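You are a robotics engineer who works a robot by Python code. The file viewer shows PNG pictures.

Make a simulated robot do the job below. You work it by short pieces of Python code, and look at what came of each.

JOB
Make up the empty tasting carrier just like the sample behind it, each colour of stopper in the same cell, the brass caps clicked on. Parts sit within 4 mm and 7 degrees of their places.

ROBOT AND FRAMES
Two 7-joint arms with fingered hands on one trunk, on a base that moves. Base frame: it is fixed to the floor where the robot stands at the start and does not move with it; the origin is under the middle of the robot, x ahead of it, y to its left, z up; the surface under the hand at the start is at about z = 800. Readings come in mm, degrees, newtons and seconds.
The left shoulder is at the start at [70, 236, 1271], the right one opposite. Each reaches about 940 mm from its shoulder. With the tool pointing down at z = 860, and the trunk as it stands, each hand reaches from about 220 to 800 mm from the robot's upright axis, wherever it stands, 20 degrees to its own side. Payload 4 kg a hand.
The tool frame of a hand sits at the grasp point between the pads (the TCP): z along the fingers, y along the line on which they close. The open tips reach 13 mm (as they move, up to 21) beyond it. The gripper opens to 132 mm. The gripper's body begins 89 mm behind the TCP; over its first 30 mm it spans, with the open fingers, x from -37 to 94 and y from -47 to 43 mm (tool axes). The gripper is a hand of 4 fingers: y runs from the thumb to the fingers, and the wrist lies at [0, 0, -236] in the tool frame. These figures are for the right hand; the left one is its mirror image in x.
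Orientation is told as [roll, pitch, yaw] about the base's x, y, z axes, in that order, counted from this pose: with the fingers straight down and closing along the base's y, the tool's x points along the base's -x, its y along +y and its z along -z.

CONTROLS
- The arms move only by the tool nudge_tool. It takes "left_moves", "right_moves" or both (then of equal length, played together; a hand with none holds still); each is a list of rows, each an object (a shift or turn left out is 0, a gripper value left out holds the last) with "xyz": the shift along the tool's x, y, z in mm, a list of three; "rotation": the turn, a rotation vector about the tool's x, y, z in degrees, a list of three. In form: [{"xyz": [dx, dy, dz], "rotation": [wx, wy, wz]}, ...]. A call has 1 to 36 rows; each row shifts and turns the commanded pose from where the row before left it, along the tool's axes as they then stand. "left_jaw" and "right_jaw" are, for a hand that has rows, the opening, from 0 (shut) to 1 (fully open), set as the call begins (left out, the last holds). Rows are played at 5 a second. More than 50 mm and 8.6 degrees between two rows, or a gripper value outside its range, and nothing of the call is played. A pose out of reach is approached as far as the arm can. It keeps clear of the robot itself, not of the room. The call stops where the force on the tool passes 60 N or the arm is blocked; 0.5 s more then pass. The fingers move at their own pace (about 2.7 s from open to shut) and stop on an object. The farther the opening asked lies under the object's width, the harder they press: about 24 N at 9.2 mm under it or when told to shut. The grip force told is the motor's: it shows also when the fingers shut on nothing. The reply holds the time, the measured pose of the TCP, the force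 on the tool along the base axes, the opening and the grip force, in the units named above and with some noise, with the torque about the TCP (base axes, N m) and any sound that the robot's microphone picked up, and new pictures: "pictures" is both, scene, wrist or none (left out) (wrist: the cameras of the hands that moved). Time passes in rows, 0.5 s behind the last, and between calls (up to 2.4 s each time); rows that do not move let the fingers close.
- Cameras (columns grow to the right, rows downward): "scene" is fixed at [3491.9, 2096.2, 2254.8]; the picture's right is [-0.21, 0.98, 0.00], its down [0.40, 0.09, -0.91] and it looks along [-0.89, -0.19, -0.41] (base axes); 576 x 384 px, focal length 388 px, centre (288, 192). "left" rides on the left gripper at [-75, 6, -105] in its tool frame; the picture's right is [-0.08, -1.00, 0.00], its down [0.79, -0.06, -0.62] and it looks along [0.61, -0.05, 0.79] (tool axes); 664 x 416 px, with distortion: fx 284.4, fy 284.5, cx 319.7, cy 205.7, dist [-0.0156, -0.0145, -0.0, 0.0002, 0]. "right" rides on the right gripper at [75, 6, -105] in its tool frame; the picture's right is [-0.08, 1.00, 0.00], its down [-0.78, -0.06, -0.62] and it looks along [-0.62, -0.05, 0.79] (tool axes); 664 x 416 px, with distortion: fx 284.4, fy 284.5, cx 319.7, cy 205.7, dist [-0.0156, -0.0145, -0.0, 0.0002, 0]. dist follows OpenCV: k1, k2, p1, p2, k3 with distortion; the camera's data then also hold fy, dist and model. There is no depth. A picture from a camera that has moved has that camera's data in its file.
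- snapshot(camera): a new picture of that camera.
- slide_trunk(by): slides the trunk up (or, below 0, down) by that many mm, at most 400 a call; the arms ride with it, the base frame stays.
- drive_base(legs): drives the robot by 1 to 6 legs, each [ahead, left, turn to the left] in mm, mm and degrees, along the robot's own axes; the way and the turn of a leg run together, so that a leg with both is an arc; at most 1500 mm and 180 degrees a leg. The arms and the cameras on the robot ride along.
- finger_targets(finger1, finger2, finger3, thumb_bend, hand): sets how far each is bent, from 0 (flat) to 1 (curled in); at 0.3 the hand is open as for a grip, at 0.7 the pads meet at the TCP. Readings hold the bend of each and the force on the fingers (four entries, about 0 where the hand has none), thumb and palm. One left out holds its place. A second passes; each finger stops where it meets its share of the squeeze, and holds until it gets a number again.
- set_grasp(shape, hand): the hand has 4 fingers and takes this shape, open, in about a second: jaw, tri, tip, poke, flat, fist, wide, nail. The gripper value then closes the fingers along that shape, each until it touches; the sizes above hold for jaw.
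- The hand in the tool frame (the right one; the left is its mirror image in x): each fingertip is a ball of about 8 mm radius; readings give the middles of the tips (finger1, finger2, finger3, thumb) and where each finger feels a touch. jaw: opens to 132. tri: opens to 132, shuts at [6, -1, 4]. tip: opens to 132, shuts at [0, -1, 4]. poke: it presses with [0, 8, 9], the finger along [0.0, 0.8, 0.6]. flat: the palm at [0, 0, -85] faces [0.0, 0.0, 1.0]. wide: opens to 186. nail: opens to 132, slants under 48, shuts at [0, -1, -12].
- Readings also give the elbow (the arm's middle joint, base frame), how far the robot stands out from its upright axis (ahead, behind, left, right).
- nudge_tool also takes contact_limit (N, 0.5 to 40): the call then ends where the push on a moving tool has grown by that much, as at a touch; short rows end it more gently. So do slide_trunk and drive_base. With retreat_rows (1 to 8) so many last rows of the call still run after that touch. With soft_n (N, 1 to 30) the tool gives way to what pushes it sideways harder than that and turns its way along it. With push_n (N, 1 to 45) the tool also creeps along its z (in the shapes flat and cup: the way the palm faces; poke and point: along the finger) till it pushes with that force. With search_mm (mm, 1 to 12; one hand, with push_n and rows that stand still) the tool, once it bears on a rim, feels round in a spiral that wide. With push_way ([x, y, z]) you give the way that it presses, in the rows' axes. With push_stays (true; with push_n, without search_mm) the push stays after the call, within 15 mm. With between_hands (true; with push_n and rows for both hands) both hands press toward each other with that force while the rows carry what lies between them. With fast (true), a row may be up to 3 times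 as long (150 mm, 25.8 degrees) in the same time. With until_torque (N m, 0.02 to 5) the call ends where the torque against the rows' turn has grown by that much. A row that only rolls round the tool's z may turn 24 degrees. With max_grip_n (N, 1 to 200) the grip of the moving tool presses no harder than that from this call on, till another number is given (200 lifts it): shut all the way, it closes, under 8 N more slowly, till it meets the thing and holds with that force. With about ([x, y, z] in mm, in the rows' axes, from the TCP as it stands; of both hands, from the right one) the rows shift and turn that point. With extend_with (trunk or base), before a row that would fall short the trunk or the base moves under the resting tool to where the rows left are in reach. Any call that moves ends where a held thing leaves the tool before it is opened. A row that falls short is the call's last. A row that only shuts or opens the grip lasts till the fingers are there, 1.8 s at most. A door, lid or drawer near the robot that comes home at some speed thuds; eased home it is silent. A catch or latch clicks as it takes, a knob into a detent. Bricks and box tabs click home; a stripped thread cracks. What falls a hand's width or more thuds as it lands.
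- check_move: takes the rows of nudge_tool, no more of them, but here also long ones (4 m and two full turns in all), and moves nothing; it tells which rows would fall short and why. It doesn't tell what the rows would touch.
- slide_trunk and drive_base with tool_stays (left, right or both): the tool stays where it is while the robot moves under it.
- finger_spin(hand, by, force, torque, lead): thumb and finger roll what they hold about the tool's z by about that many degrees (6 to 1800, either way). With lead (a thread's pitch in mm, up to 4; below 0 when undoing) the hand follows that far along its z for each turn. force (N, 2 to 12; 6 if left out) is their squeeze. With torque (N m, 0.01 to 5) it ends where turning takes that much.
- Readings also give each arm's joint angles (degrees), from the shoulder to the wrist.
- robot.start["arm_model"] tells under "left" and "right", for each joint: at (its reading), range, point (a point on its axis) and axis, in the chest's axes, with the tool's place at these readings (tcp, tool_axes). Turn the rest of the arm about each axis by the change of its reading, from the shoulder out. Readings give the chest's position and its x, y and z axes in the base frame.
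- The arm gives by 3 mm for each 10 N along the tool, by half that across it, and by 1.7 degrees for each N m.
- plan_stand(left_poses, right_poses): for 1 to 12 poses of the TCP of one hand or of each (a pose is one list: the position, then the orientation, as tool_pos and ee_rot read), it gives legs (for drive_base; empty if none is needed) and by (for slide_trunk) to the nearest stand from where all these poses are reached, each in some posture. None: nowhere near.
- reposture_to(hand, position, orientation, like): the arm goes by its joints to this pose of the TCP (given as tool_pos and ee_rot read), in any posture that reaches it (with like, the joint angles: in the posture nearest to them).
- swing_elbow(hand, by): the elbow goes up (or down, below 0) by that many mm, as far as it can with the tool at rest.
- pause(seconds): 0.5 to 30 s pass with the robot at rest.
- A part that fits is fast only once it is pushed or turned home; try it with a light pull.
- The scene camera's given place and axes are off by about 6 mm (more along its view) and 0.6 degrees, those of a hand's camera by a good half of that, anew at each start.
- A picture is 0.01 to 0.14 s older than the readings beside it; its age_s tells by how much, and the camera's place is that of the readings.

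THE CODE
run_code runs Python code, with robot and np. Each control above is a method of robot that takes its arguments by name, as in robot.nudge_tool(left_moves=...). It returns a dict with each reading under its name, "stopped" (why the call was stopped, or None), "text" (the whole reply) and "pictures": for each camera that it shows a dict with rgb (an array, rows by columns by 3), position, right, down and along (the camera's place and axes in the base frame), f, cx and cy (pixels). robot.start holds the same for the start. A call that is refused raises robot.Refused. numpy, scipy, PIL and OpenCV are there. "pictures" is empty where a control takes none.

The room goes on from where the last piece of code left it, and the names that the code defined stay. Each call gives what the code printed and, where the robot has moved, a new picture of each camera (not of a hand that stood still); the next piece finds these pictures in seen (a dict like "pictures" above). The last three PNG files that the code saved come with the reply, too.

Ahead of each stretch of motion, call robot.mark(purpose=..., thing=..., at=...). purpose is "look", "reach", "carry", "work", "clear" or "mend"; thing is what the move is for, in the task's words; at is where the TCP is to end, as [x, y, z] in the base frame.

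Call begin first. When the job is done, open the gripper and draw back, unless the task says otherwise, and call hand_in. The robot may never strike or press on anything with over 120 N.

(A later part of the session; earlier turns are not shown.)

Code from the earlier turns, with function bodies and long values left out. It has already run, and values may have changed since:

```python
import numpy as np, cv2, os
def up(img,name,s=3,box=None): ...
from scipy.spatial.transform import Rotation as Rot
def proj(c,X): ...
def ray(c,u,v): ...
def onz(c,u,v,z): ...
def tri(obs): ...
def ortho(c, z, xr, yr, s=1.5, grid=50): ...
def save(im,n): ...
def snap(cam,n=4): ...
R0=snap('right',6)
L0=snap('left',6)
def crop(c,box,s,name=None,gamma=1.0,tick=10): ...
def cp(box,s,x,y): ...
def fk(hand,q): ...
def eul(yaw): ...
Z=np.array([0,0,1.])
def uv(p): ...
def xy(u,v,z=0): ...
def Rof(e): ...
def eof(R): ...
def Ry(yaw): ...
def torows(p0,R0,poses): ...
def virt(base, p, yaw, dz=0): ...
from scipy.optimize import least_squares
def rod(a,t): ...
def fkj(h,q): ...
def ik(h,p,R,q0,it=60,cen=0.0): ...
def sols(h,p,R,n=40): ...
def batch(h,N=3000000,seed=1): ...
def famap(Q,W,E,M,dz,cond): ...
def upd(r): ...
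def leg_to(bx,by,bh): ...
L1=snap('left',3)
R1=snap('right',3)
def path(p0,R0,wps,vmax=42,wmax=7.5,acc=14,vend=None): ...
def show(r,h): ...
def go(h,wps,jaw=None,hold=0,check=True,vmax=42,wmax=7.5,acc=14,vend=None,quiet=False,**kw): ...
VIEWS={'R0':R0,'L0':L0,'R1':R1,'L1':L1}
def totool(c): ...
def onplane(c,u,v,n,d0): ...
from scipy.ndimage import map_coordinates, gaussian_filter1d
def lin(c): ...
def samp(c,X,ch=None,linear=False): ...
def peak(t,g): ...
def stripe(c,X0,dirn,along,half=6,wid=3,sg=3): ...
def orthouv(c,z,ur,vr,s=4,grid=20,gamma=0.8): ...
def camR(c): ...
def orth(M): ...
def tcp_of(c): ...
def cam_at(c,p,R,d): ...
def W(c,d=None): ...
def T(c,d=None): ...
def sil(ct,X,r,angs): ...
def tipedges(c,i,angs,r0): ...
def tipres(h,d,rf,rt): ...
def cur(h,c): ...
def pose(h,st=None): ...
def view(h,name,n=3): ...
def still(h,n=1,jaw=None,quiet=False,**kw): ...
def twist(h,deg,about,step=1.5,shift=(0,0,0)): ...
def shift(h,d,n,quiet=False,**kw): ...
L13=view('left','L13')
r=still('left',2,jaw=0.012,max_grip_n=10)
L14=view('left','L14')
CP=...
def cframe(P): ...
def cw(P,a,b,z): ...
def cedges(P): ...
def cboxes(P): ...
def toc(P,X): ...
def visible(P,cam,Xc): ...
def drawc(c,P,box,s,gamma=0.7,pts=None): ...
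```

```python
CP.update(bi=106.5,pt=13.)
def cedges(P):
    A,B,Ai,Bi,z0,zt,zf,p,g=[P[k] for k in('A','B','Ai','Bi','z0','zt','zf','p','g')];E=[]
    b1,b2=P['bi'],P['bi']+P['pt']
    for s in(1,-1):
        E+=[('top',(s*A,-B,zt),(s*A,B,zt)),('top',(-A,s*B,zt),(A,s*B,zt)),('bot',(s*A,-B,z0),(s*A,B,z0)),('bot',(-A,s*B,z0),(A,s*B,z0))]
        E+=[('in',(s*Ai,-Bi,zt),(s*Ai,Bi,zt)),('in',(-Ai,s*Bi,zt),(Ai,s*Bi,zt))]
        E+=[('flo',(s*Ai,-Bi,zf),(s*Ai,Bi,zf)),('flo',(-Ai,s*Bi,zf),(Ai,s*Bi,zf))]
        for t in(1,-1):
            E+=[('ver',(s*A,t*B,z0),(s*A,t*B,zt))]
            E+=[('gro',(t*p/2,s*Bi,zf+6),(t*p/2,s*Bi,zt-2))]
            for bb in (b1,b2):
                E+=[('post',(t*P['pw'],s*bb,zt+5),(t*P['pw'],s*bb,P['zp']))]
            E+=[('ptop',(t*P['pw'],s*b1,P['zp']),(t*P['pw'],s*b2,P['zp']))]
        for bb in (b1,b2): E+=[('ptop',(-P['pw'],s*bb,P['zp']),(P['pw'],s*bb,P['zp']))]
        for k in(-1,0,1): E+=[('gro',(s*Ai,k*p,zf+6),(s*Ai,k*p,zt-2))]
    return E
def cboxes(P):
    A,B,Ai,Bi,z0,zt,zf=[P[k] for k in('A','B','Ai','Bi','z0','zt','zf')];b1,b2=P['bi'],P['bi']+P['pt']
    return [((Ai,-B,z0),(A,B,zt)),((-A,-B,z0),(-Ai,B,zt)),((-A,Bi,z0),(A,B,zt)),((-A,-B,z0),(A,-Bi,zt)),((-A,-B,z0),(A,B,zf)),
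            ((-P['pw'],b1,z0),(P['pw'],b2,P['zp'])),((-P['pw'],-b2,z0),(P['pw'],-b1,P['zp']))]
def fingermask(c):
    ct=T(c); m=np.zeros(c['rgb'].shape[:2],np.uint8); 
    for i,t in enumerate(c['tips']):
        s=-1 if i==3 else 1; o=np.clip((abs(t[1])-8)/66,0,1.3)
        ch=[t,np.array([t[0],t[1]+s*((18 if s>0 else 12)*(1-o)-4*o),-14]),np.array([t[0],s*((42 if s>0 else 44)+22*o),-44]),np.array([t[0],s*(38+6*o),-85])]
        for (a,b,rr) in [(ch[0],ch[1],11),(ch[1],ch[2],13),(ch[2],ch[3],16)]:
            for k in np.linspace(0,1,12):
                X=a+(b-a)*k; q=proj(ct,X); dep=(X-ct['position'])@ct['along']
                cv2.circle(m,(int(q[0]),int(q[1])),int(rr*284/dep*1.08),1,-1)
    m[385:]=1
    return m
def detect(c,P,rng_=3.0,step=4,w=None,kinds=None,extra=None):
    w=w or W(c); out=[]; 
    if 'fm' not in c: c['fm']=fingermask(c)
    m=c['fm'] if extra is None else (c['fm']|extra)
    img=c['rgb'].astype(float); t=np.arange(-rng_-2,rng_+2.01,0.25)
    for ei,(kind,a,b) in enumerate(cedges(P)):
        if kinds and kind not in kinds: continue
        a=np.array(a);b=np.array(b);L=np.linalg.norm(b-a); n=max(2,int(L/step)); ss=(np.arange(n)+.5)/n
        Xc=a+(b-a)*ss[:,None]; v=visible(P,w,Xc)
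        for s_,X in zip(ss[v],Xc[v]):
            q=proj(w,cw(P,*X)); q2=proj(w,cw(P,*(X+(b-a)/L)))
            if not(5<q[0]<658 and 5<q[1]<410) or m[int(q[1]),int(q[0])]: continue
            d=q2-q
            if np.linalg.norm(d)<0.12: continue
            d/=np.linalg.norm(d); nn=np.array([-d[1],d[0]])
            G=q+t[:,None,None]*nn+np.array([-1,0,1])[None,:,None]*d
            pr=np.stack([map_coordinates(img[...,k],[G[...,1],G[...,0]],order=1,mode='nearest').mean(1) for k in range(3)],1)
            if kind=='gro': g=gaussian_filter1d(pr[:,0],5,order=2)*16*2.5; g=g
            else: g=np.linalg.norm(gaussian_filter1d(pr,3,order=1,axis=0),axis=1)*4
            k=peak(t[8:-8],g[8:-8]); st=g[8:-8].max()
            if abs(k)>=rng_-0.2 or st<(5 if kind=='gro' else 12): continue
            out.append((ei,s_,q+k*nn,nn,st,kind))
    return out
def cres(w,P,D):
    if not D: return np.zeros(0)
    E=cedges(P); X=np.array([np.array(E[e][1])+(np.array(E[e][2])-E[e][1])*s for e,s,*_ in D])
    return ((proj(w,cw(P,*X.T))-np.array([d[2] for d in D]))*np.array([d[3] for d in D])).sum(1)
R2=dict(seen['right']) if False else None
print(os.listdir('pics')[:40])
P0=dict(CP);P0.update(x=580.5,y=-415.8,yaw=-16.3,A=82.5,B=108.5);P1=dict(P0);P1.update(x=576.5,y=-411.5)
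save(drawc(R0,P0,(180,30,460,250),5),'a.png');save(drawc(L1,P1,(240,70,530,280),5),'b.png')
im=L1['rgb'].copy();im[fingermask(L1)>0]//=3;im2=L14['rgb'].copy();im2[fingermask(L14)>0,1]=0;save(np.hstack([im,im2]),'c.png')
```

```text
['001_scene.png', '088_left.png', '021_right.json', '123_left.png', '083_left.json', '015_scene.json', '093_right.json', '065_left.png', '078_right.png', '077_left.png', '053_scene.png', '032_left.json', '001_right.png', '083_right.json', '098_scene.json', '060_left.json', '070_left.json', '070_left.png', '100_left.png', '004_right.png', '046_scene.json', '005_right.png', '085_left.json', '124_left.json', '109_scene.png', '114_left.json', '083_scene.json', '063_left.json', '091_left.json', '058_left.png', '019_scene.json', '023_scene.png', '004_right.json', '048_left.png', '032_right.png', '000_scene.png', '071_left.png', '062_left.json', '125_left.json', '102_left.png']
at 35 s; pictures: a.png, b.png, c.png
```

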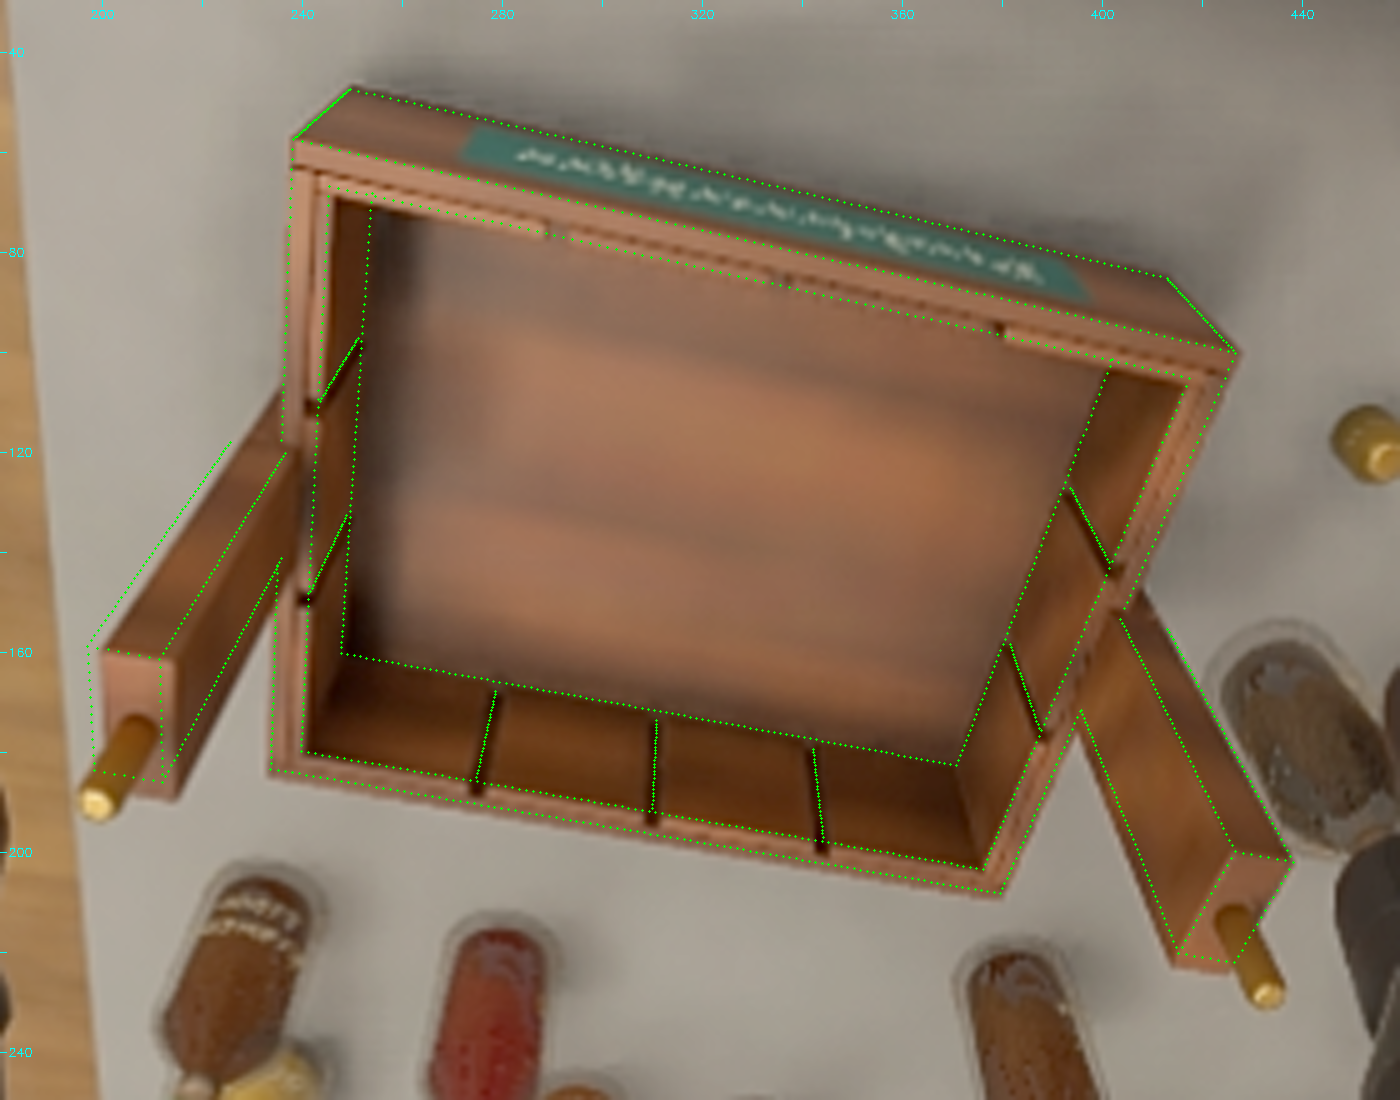

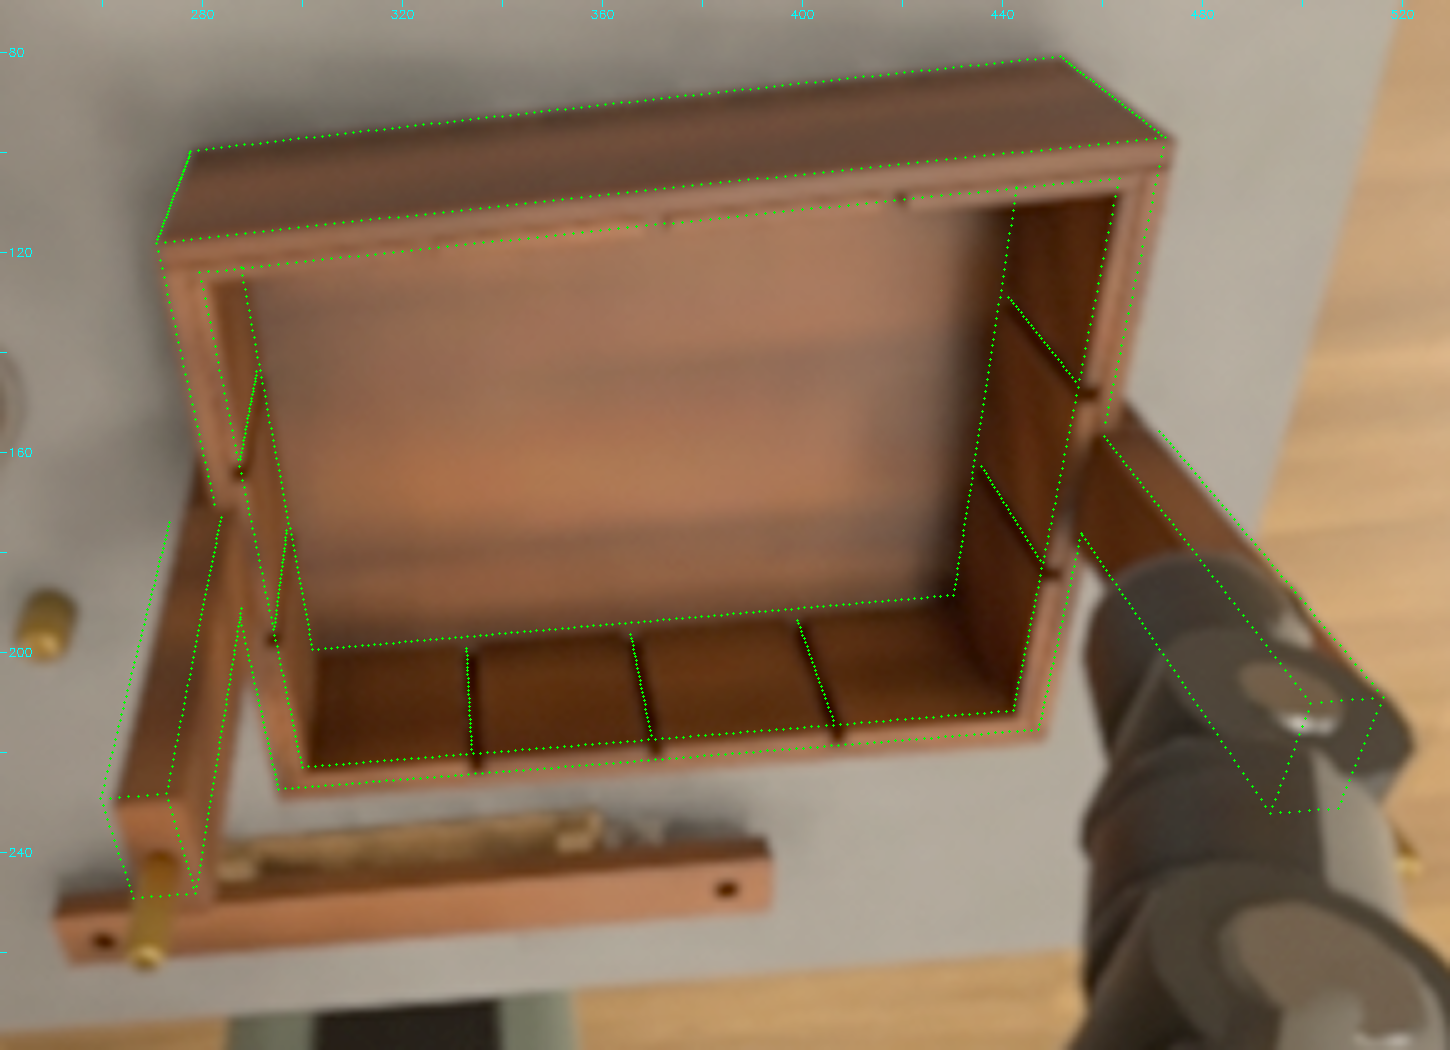

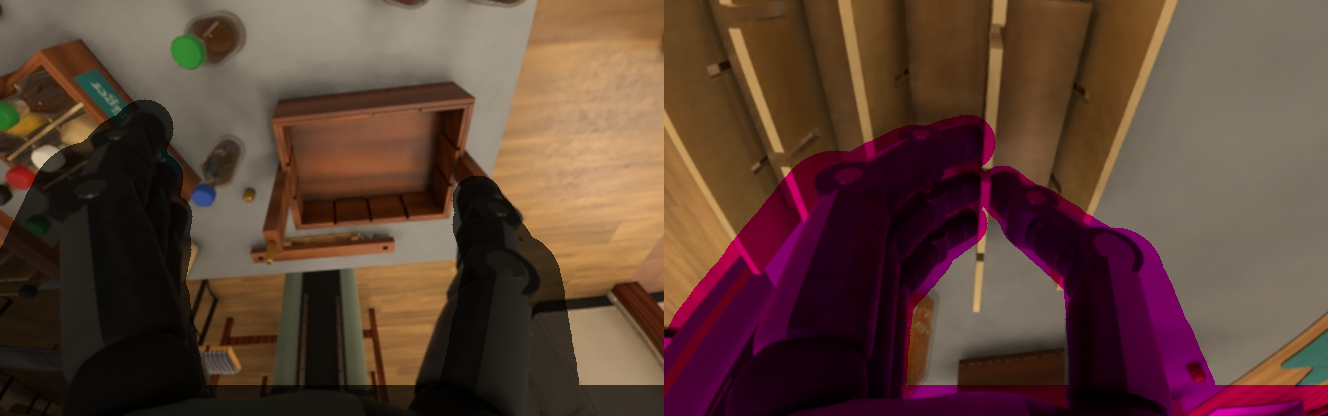

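```python
DIMS=['A','B','Ai','Bi','z0','zt','zf','p','pw','pt','zp','bi']
def fitall(names,Pv,dims,iters=3,rng0=3.5,prior=None,verbose=True):
    P=dict(Pv[names[0]])
    for it in range(iters):
        Ds={n:detect(VIEWS[n],Pv[n],rng0 if it==0 else 2.2) for n in names}
        x0=np.r_[[P[k] for k in dims],np.concatenate([[Pv[n]['x'],Pv[n]['y'],Pv[n]['yaw'],0,0,0] for n in names])]
        def un(x):
            out={}
            for i,n in enumerate(names):
                Q=dict(P);Q.update(zip(dims,x[:len(dims)]));e=x[len(dims)+6*i:][:6];Q.update(x=e[0],y=e[1],yaw=e[2])
                w=W(VIEWS[n]); Rr=Rot.from_rotvec([e[4],e[5],0],degrees=True).as_matrix()
                w['position']=w['position']+[0,0,e[3]]
                for k in('right','down','along'): w[k]=Rr@w[k]
                out[n]=(Q,w,e)
            return out
        def res(x):
            o=un(x);rr=[]
            for n in names:
                Q,w,e=o[n]; rr+=[cres(w,Q,Ds[n])/0.5,[e[3]/0.7*2,e[4]/0.15*2,e[5]/0.15*2]]
            if prior: rr+=[[(Q[k]-v)/s for k,(v,s) in prior.items()]]
            return np.concatenate(rr)
        f=least_squares(res,x0,loss='soft_l1',x_scale=1); o=un(f.x)
        for n in names: Pv[n]=o[n][0]
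        P=dict(Pv[names[0]])
    if verbose:
        print({k:round(float(P[k]),2) for k in dims})
        for n in names: print(n,len(Ds[n]),o[n][2],'rms',np.std(cres(o[n][1],o[n][0],Ds[n])).round(2))
    return Pv,Ds
for Q in (P0,P1): Q.update(bi=105,pt=12.5,zp=967,zt=861,Ai=74,Bi=99.7)
P0.update(x=581,y=-415.5);P1.update(x=576,y=-412.5)
Pv={'R0':dict(P0),'L1':dict(P1),'L0':dict(P0,x=579.5),'R1':dict(P0,x=579)}
Pv,Ds=fitall(['R0','L1','L0','R1'],Pv,DIMS,iters=4)
save(drawc(R0,Pv['R0'],(180,30,460,250),5,pts=[d[2] for d in Ds['R0']]),'a.png');save(drawc(L1,Pv['L1'],(240,70,530,280),5,pts=[d[2] for d in Ds['L1']]),'b.png')
save(np.hstack([drawc(L0,Pv['L0'],(534,0,664,200),5,pts=[d[2] for d in Ds['L0']]),drawc(R1,Pv['R1'],(514,0,664,200),5,pts=[d[2] for d in Ds['R1']])]),'c.png')
```

```text
{'A': 83.18, 'B': 108.49, 'Ai': 73.96, 'Bi': 98.77, 'z0': 798.2, 'zt': 863.25, 'zf': 805.98, 'p': 50.35, 'pw': 15.66, 'pt': 13.05, 'zp': 968.98, 'bi': 103.24}
R0 657 [ 579.98 -413.94  -16.35   -0.27    0.26   -0.  ] rms 0.55
L1 461 [ 578.34 -413.06  -16.5    -0.03   -0.15   -0.31] rms 0.53
L0 123 [ 577.27 -413.67  -16.13    0.03    0.01    0.01] rms 0.56
R1 196 [ 576.97 -417.42  -16.16    0.29    0.02   -0.08] rms 0.21
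at 35 s; pictures: a.png, b.png, c.png
```

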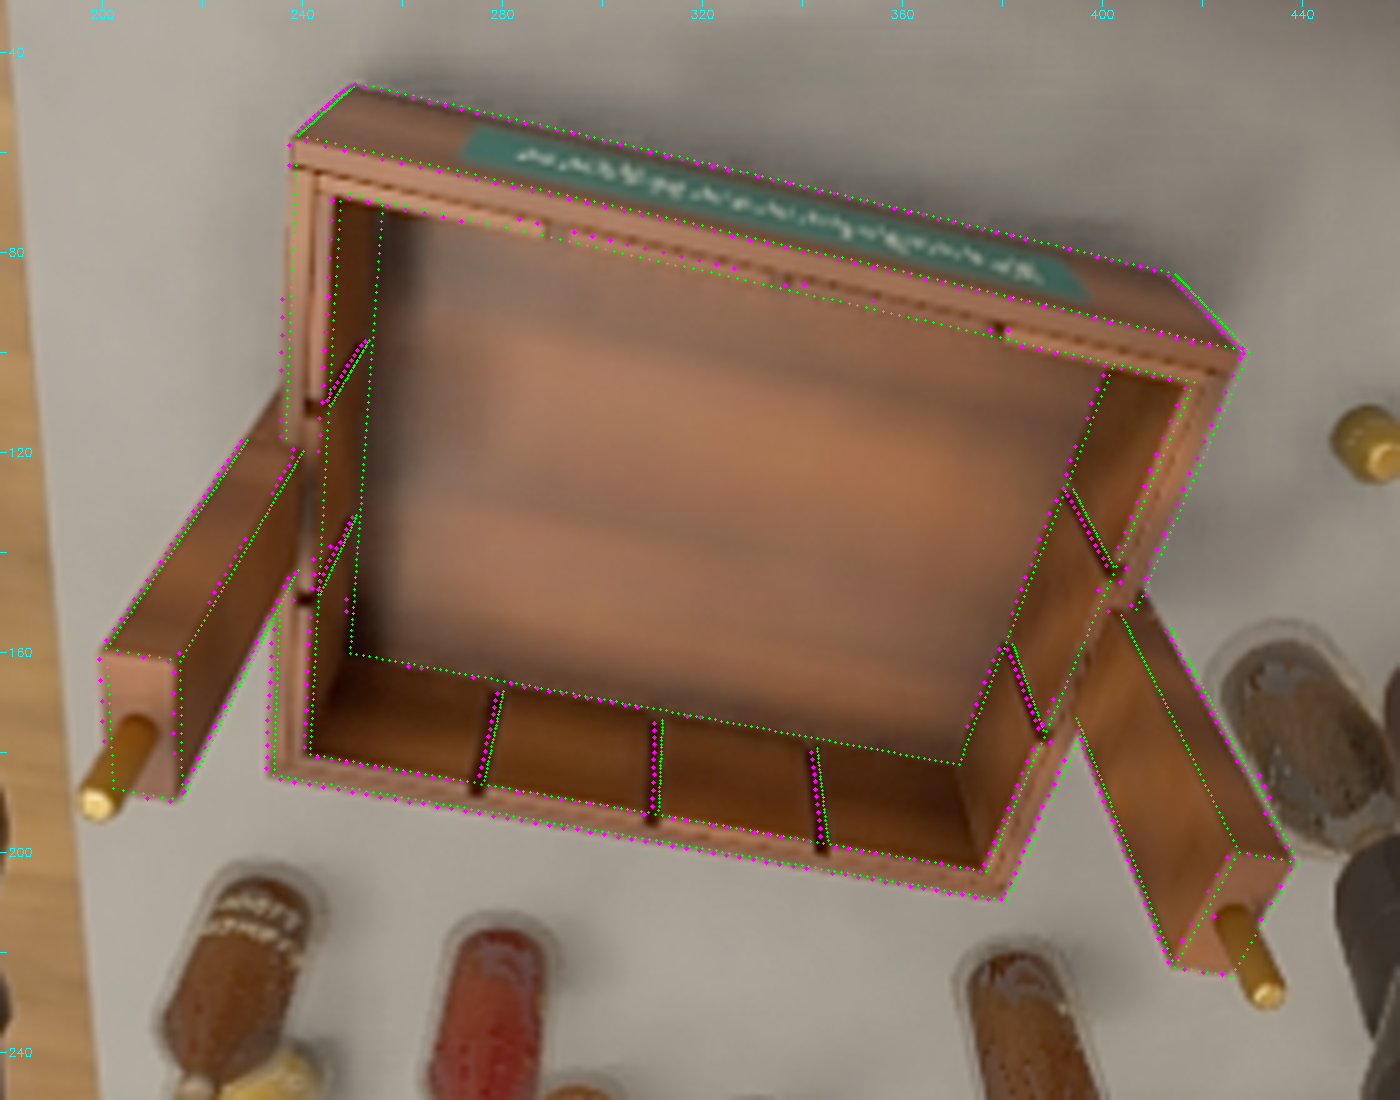

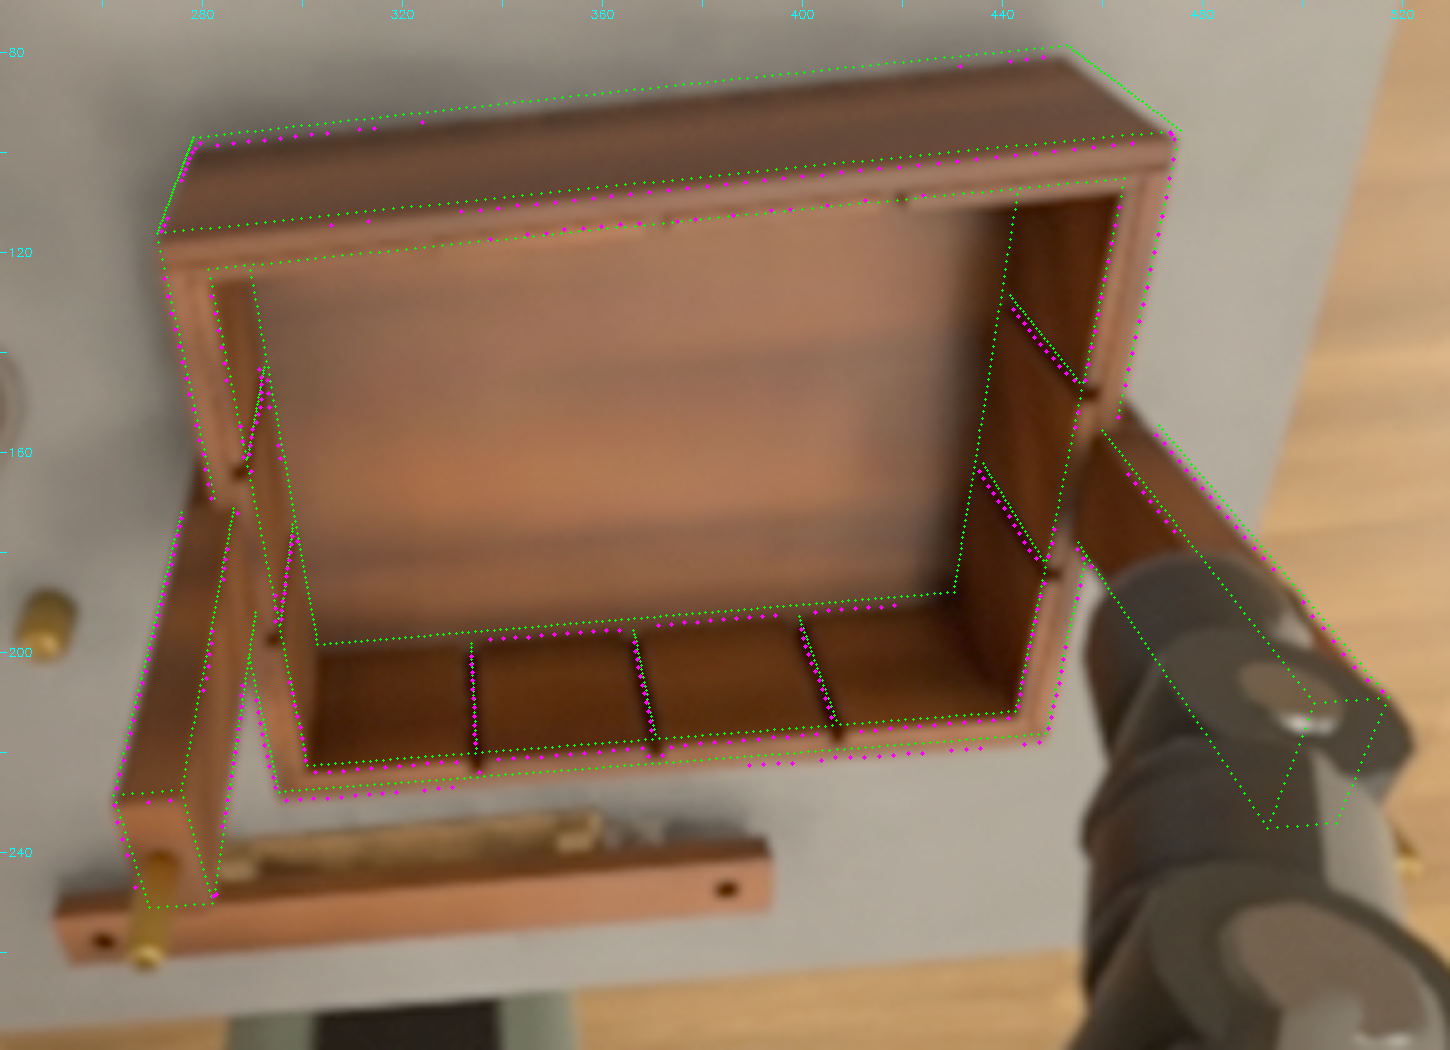

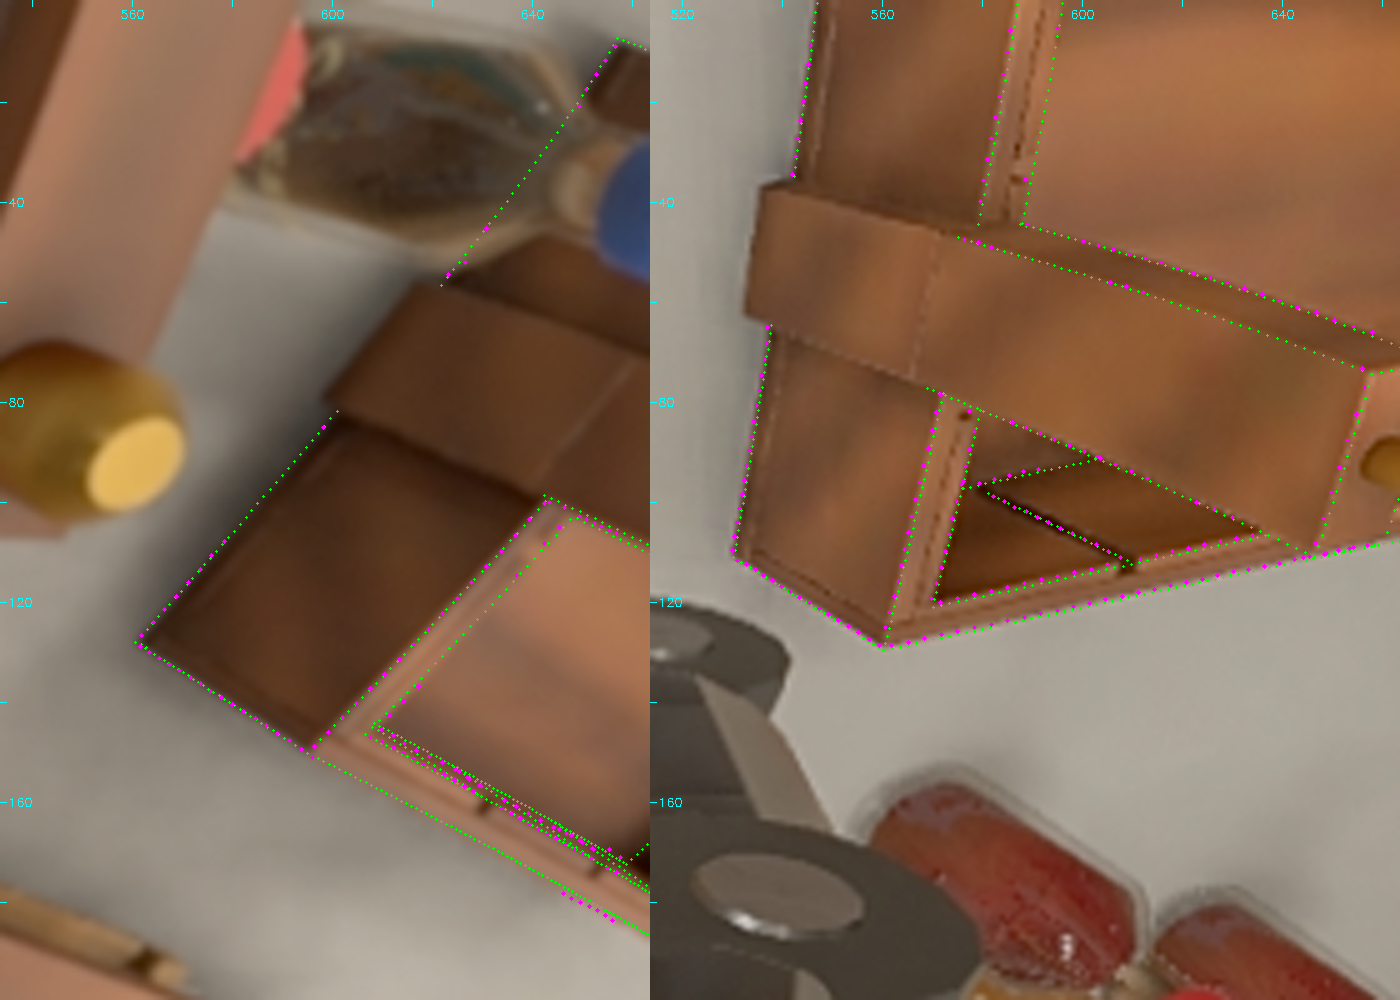

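```python
CP=dict(Pv['L1']); CP.update(x=577.5,y=-414,yaw=-16.4)
tg=cw(CP,25.3,-12,1052)
robot.mark(purpose='carry',thing='long divider',at=[float(x) for x in cw(CP,25.3,-12,862)])
p,R=pose('left')
r=go('left',[(p+[0,0,30],R),(p+[0,0,75],R),(xy(625,380,1020),Ry(74)),(xy(660,210,1075),Ry(74)),(xy(688,-130,1075),Ry(73.6)),(tg,Ry(73.6))],vmax=45,acc=12)
L15=view('left','L15'); print(toc(CP,pose('left')[0]),eof(pose('left')[1]))
save(drawc(L15,CP,(160,0,520,340),3.5),'a.png')
```

```text
t=39.8; stopped=None; tool_pos=[595.3, -436.1, 1050.4]; ee_rot=[0.1, -0.1, 73.7]; contact_force=[-0.4, -0.5, -1.2]; torque=[0.0, 0.0, 0.0]; grip_width=0.0; grasp_force=9.6; finger forces=[3.2, 3.5, 3.6, 0.1, 10.1, 0.0]; fingertips=[[-22.8, 8.3, 4.8], [0.0, 6.9, 5.1], [23.2, 7.5, 5.9], [-0.3, -8.7, 3.8]]; joint angles=[93.6, 3.4, -109.3, 86.3, -71.1, 4.7, 3.7] uv [ 692.44 -255.12]
  >> ["left joints allow a turn about the tool's z of: [200.0, -170.0]"]
  rows 22 err [-3.08 -3.44 -1.6 ]
[  22.81  -15.36 1049.39] [ 0.05 -0.16 73.74]
at 40 s; pictures: scene, left, a.png
```

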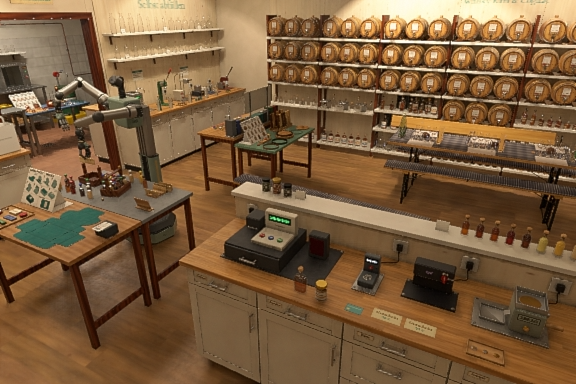

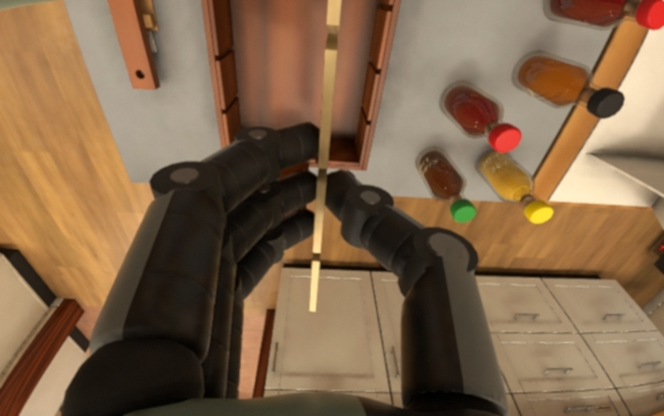

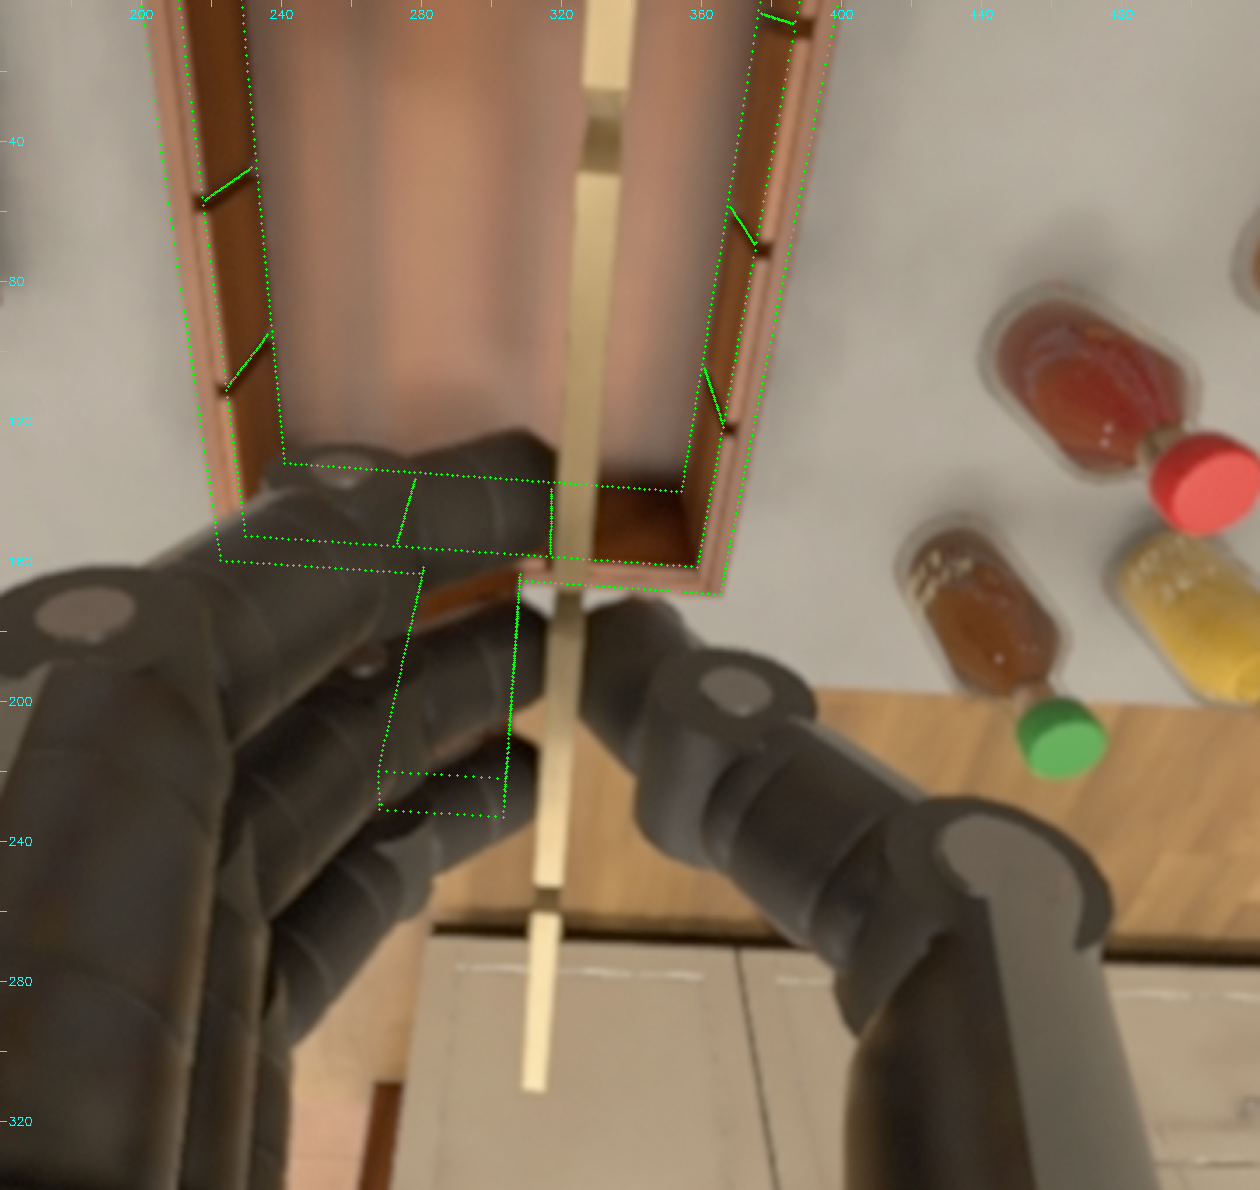

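```python
L15=view('left','L15',6)
a=crop(L15,(310,0,360,70),12,None,0.8);b=crop(L15,(295,150,345,220),12,None,0.8);c_=crop(L15,(290,245,340,315),12,None,0.8)
save(np.hstack([a,b,c_]),'a.png')
ct=T(L15); EX,EY=np.eye(3)[0],np.eye(3)[1]
zt_=-1.5
for x in [-74,-55,-45,-35,-25,20,30,50,60,70,80,88]:
    a,b=stripe(ct,np.array([x,0,zt_]),EY,EX,5,2,2); print(x,round((a+b)/2,2),round(b-a,2))
for x in [-63,-12,39,92]:
    a,b=stripe(ct,np.array([x,-0.3,zt_]),EX,EY,6,0.8); print('slot',round(x+b,2),round(x+a,2))
```

```text
-74 1.15 3.99
-55 0.64 3.81
-45 0.43 3.41
-35 1.45 6.04
-25 0.11 4.24
20 -0.54 4.2
30 -0.78 4.1
50 -1.09 4.31
60 -1.28 4.06
70 -1.48 4.07
80 -1.67 4.2
88 -1.79 4.07
slot -65.85 -59.03
slot -14.73 -8.21
slot 36.73 42.84
slot 91.99 95.41
at 40 s; pictures: a.png
```

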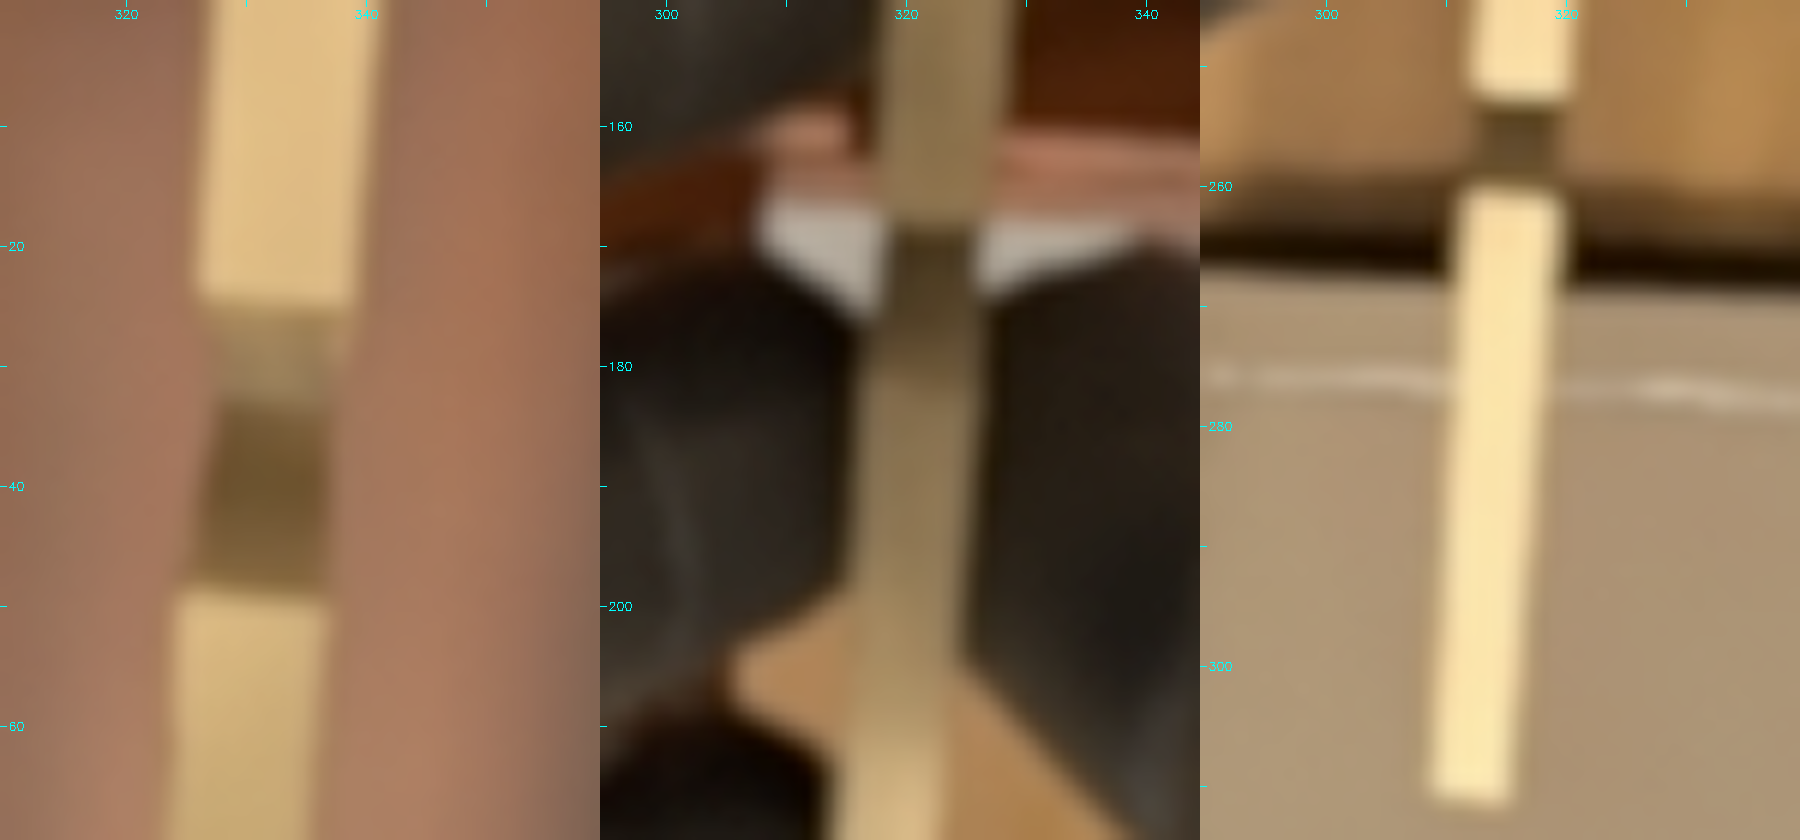

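```python
PITCH=50.6; s_=PITCH/CP['p']; CD=dict(CP)
for k in('A','B','Ai','Bi','p','pw','pt','bi'): CD[k]=CP[k]*s_
for k in('z0','zf','zp'): CD[k]=CP['zt']+(CP[k]-CP['zt'])*s_
def zshift(P,dz):
    Q=dict(P)
    for k in('z0','zf','zt','zp'): Q[k]=P[k]+dz
    return Q
def fit1(c,P,extra=None,iters=4,rng0=4,kinds=None,sz=2.0,st=0.15,zt0=862.,verbose=True):
    x=np.array([P['x'],P['y'],P['yaw'],0,0,0.]); w0=W(c)
    def un(x):
        Q=zshift(P,x[3]);Q.update(x=x[0],y=x[1],yaw=x[2]);w=dict(w0);Rr=Rot.from_rotvec([x[4],x[5],0],degrees=True).as_matrix()
        for k in('right','down','along'): w[k]=Rr@w[k]
        return Q,w
    for it in range(iters):
        Q,w=un(x); D=detect(c,Q,rng0 if it<2 else 2.2,3,w,kinds,extra)
        def res(x):
            Q,w=un(x); return np.r_[cres(w,Q,D)/0.5,(Q['zt']-zt0)/sz*3,x[4:]/st*3]
        f=least_squares(res,x,loss='soft_l1');x=f.x
    Q,w=un(x)
    if verbose: print('carrier',x[:3],'zt',round(Q['zt'],2),'tilt',x[4:],'n',len(D),'rms',np.std(cres(w,Q,D)).round(2))
    # tool pose that goes with the fitted camera
    p,R=tcp_of(c);Rr=Rot.from_rotvec([x[4],x[5],0],degrees=True).as_matrix()
    return Q,w,D,(w0['position']+Rr@(p-w0['position']),Rr@R)
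def drawfit(c,P,w,D,box,s,gamma=0.7):
    im=crop(c,box,s,None,gamma,20)
    for kind,a,b in cedges(P):
        Xc=np.linspace(a,b,int(np.linalg.norm(np.subtract(a,b))/2)+2); v=visible(P,w,Xc)
        for q in proj(w,cw(P,*Xc[v].T)): cv2.circle(im,tuple(((q-box[:2]+.5)*s).astype(int).tolist()),1,(0,255,0),-1)
    for d in D: cv2.circle(im,tuple(((d[2]-box[:2]+.5)*s).astype(int).tolist()),2,(255,0,255),-1)
    return im
def platemask(c,xr,y=0,z=-2,wd=5):
    m=np.zeros((416,664),np.uint8);ct=T(c)
    q=proj(ct,np.array([[xr[0],y-wd,z],[xr[1],y-wd,z],[xr[1],y+wd,z],[xr[0],y+wd,z],[xr[1],y-wd,z+55],[xr[1],y+wd,z+55],[xr[0],y-wd,z+55],[xr[0],y+wd,z+55]]))
    cv2.fillConvexPoly(m,cv2.convexHull(q.astype(np.int32)),1); return m
def fitlong(c,xc0=-11.5,z0=-2):
    ct=T(c);pts=[]
    for x in [-74,-70,-55,-52,-22,-18,20,25,30,50,60,70,80,86]:
        a,b=stripe(ct,np.array([x,0,z0]),EY,EX,5,2,2)
        if 3.5<b-a<4.7: pts.append((x,(a+b)/2))
    pts=np.array(pts);k=np.polyfit(pts[:,0],pts[:,1],1)
    obs=[]
    for i in(-1,0,1,2):
        x=xc0+51*i+(1.5 if i==2 else 0); a,b=stripe(ct,np.array([x,np.polyval(k,x),z0]),EX,EY,6,0.8)
        xm=x+(b if i==2 else (a+b)/2); obs.append(proj(ct,np.array([xm,np.polyval(k,xm),z0])))
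    def mod(e,s): 
        return np.array([e[0]+s*np.cos(e[2]),0,e[1]+s*np.sin(e[2])])
    def res(e):
        out=[]
        for s,o in zip((-PITCH,0,PITCH,e[3]),obs):
            X=mod(e,s);X[1]=np.polyval(k,X[0]);out.append((proj(ct,X)[1]-o[1])/0.3)
        return np.r_[out,e[2]/0.01,(e[3]-102.5)/0.5]
    e=least_squares(res,[xc0,z0,0,102.5]).x
    print('divider centre x,z',e[:2],'pitch deg',np.degrees(e[2]).round(2),'half',e[3].round(2),'y',np.polyval(k,e[0]).round(2),'yaw',np.degrees(k[0]).round(2),res(e))
    return e,k
e,k=fitlong(L15)
CQ,w,D,tp=fit1(L15,CD,platemask(L15,(-115,93)))
save(drawfit(L15,CQ,w,D,(180,0,420,240),5),'a.png')
print(toc(CQ,tp[0]),eof(tp[1]))
```

```text
divider centre x,z [-11.91  -2.24] pitch deg -0.21 half 102.42 y -0.03 yaw -0.99 [-0.09  0.36 -0.39  0.1  -0.37 -0.15]
carrier [ 578.06 -415.82  -16.51] zt 862.46 tilt [-0.01 -0.03] n 338 rms 0.46
[  21.84  -13.73 1049.39] [ 0.02 -0.16 73.74]
at 40 s; pictures: a.png
```

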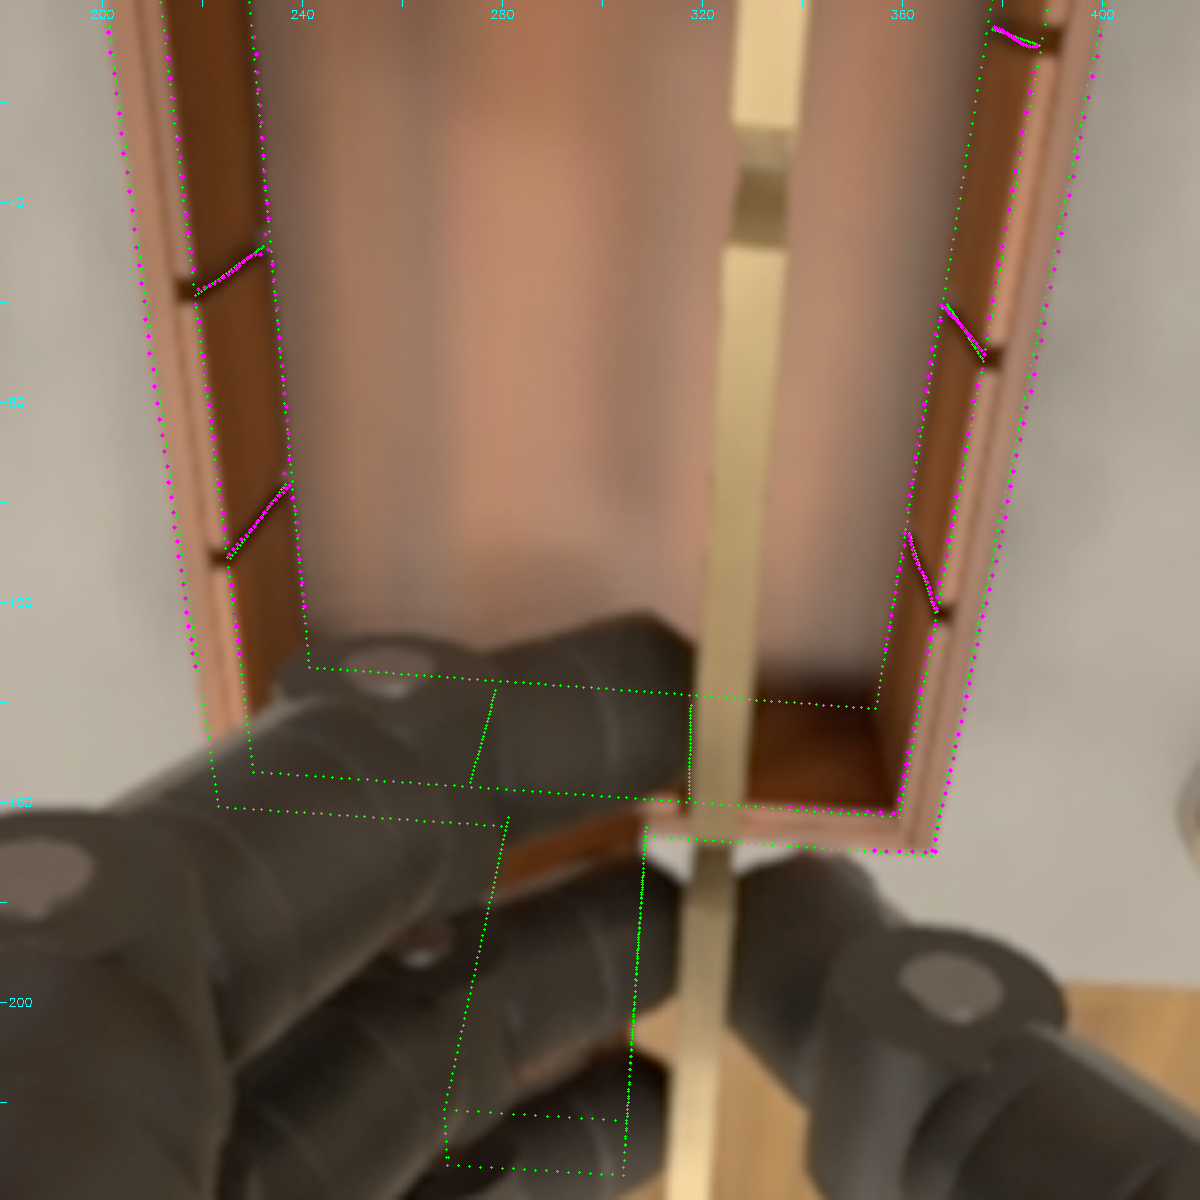

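```python
def plateframe(o,yaw_slope,tilt_slope,pitch=0.):
    ex=np.array([1,yaw_slope,pitch]);ex/=np.linalg.norm(ex)
    ez=np.array([0,tilt_slope,1.]);ez-=ex*(ez@ex);ez/=np.linalg.norm(ez)
    return np.array(o,float),np.array([ex,np.cross(ez,ex),ez]).T
def tool_for(G,org,exw):
    ez=-Z;Rw=np.array([exw,np.cross(ez,exw),ez]).T; R=Rw@G[1].T; return org-R@G[0],R
def plate_in(P,G,tp,half,H=55):
    p,R=tp; pts=np.array([[s*half,0,h] for h in(0,H) for s in(-1,1)]); return toc(P,(pts@G[1].T+G[0])@R.T+p)
G=plateframe([e[0],np.polyval(k,e[0]),e[1]],k[0],-0.047,e[2]*0.5)
o,ea,eb=cframe(CQ)
pt_,Rt=tool_for(G,cw(CQ,PITCH/2,0,CQ['zt']+12+55),-eb); print(toc(CQ,pt_),eof(Rt))
r=go('left',[(pt_+[0,0,70],Rt),(pt_,Rt)],vmax=35,acc=10)
L16=view('left','L16',4)
e,k=fitlong(L16)
CQ,w,D,tp=fit1(L16,CQ,platemask(L16,(-115,93)))
save(drawfit(L16,CQ,w,D,(100,0,540,400),3),'a.png')
G=plateframe([e[0],np.polyval(k,e[0]),e[1]],k[0],-0.047,e[2]*0.5)
print(plate_in(CQ,G,tp,102.4))
```

```text
[ 24.96 -11.9  927.21] [ 2.69 -0.06 72.5 ]
t=42.4; stopped=None; tool_pos=[598.9, -431.6, 928.8]; ee_rot=[2.4, -0.1, 72.3]; contact_force=[0.6, 0.4, -0.9]; torque=[0.02, 0.02, 0.05]; grip_width=0.0; grasp_force=9.8; finger forces=[3.4, 3.4, 3.4, 0.0, 10.2, 0.0]; fingertips=[[-22.8, 8.3, 4.8], [0.0, 6.9, 5.1], [23.2, 7.5, 5.9], [-0.3, -8.7, 3.8]]; joint angles=[82.8, -1.2, -118.7, 72.2, -60.8, 3.7, -5.3] uv [ 694.66 -249.8 ]
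  >> ["left joints allow a turn about the tool's z of: [180.0, -190.0]"]
  rows 7 err [0.29 2.72 1.59]
divider centre x,z [-11.8   -1.84] pitch deg -0.33 half 102.26 y -0.08 yaw -0.86 [-0.18  0.77 -0.94  0.33 -0.58 -0.47]
carrier [ 578.02 -414.49  -16.49] zt 862.92 tilt [-0.03  0.01] n 324 rms 0.54
[[  27.49  103.74  929.55]
 [  26.22 -101.05  929.49]
 [  27.84  103.76  874.55]
 [  26.57 -101.04  874.49]]
at 42 s; pictures: scene, left, a.png
```

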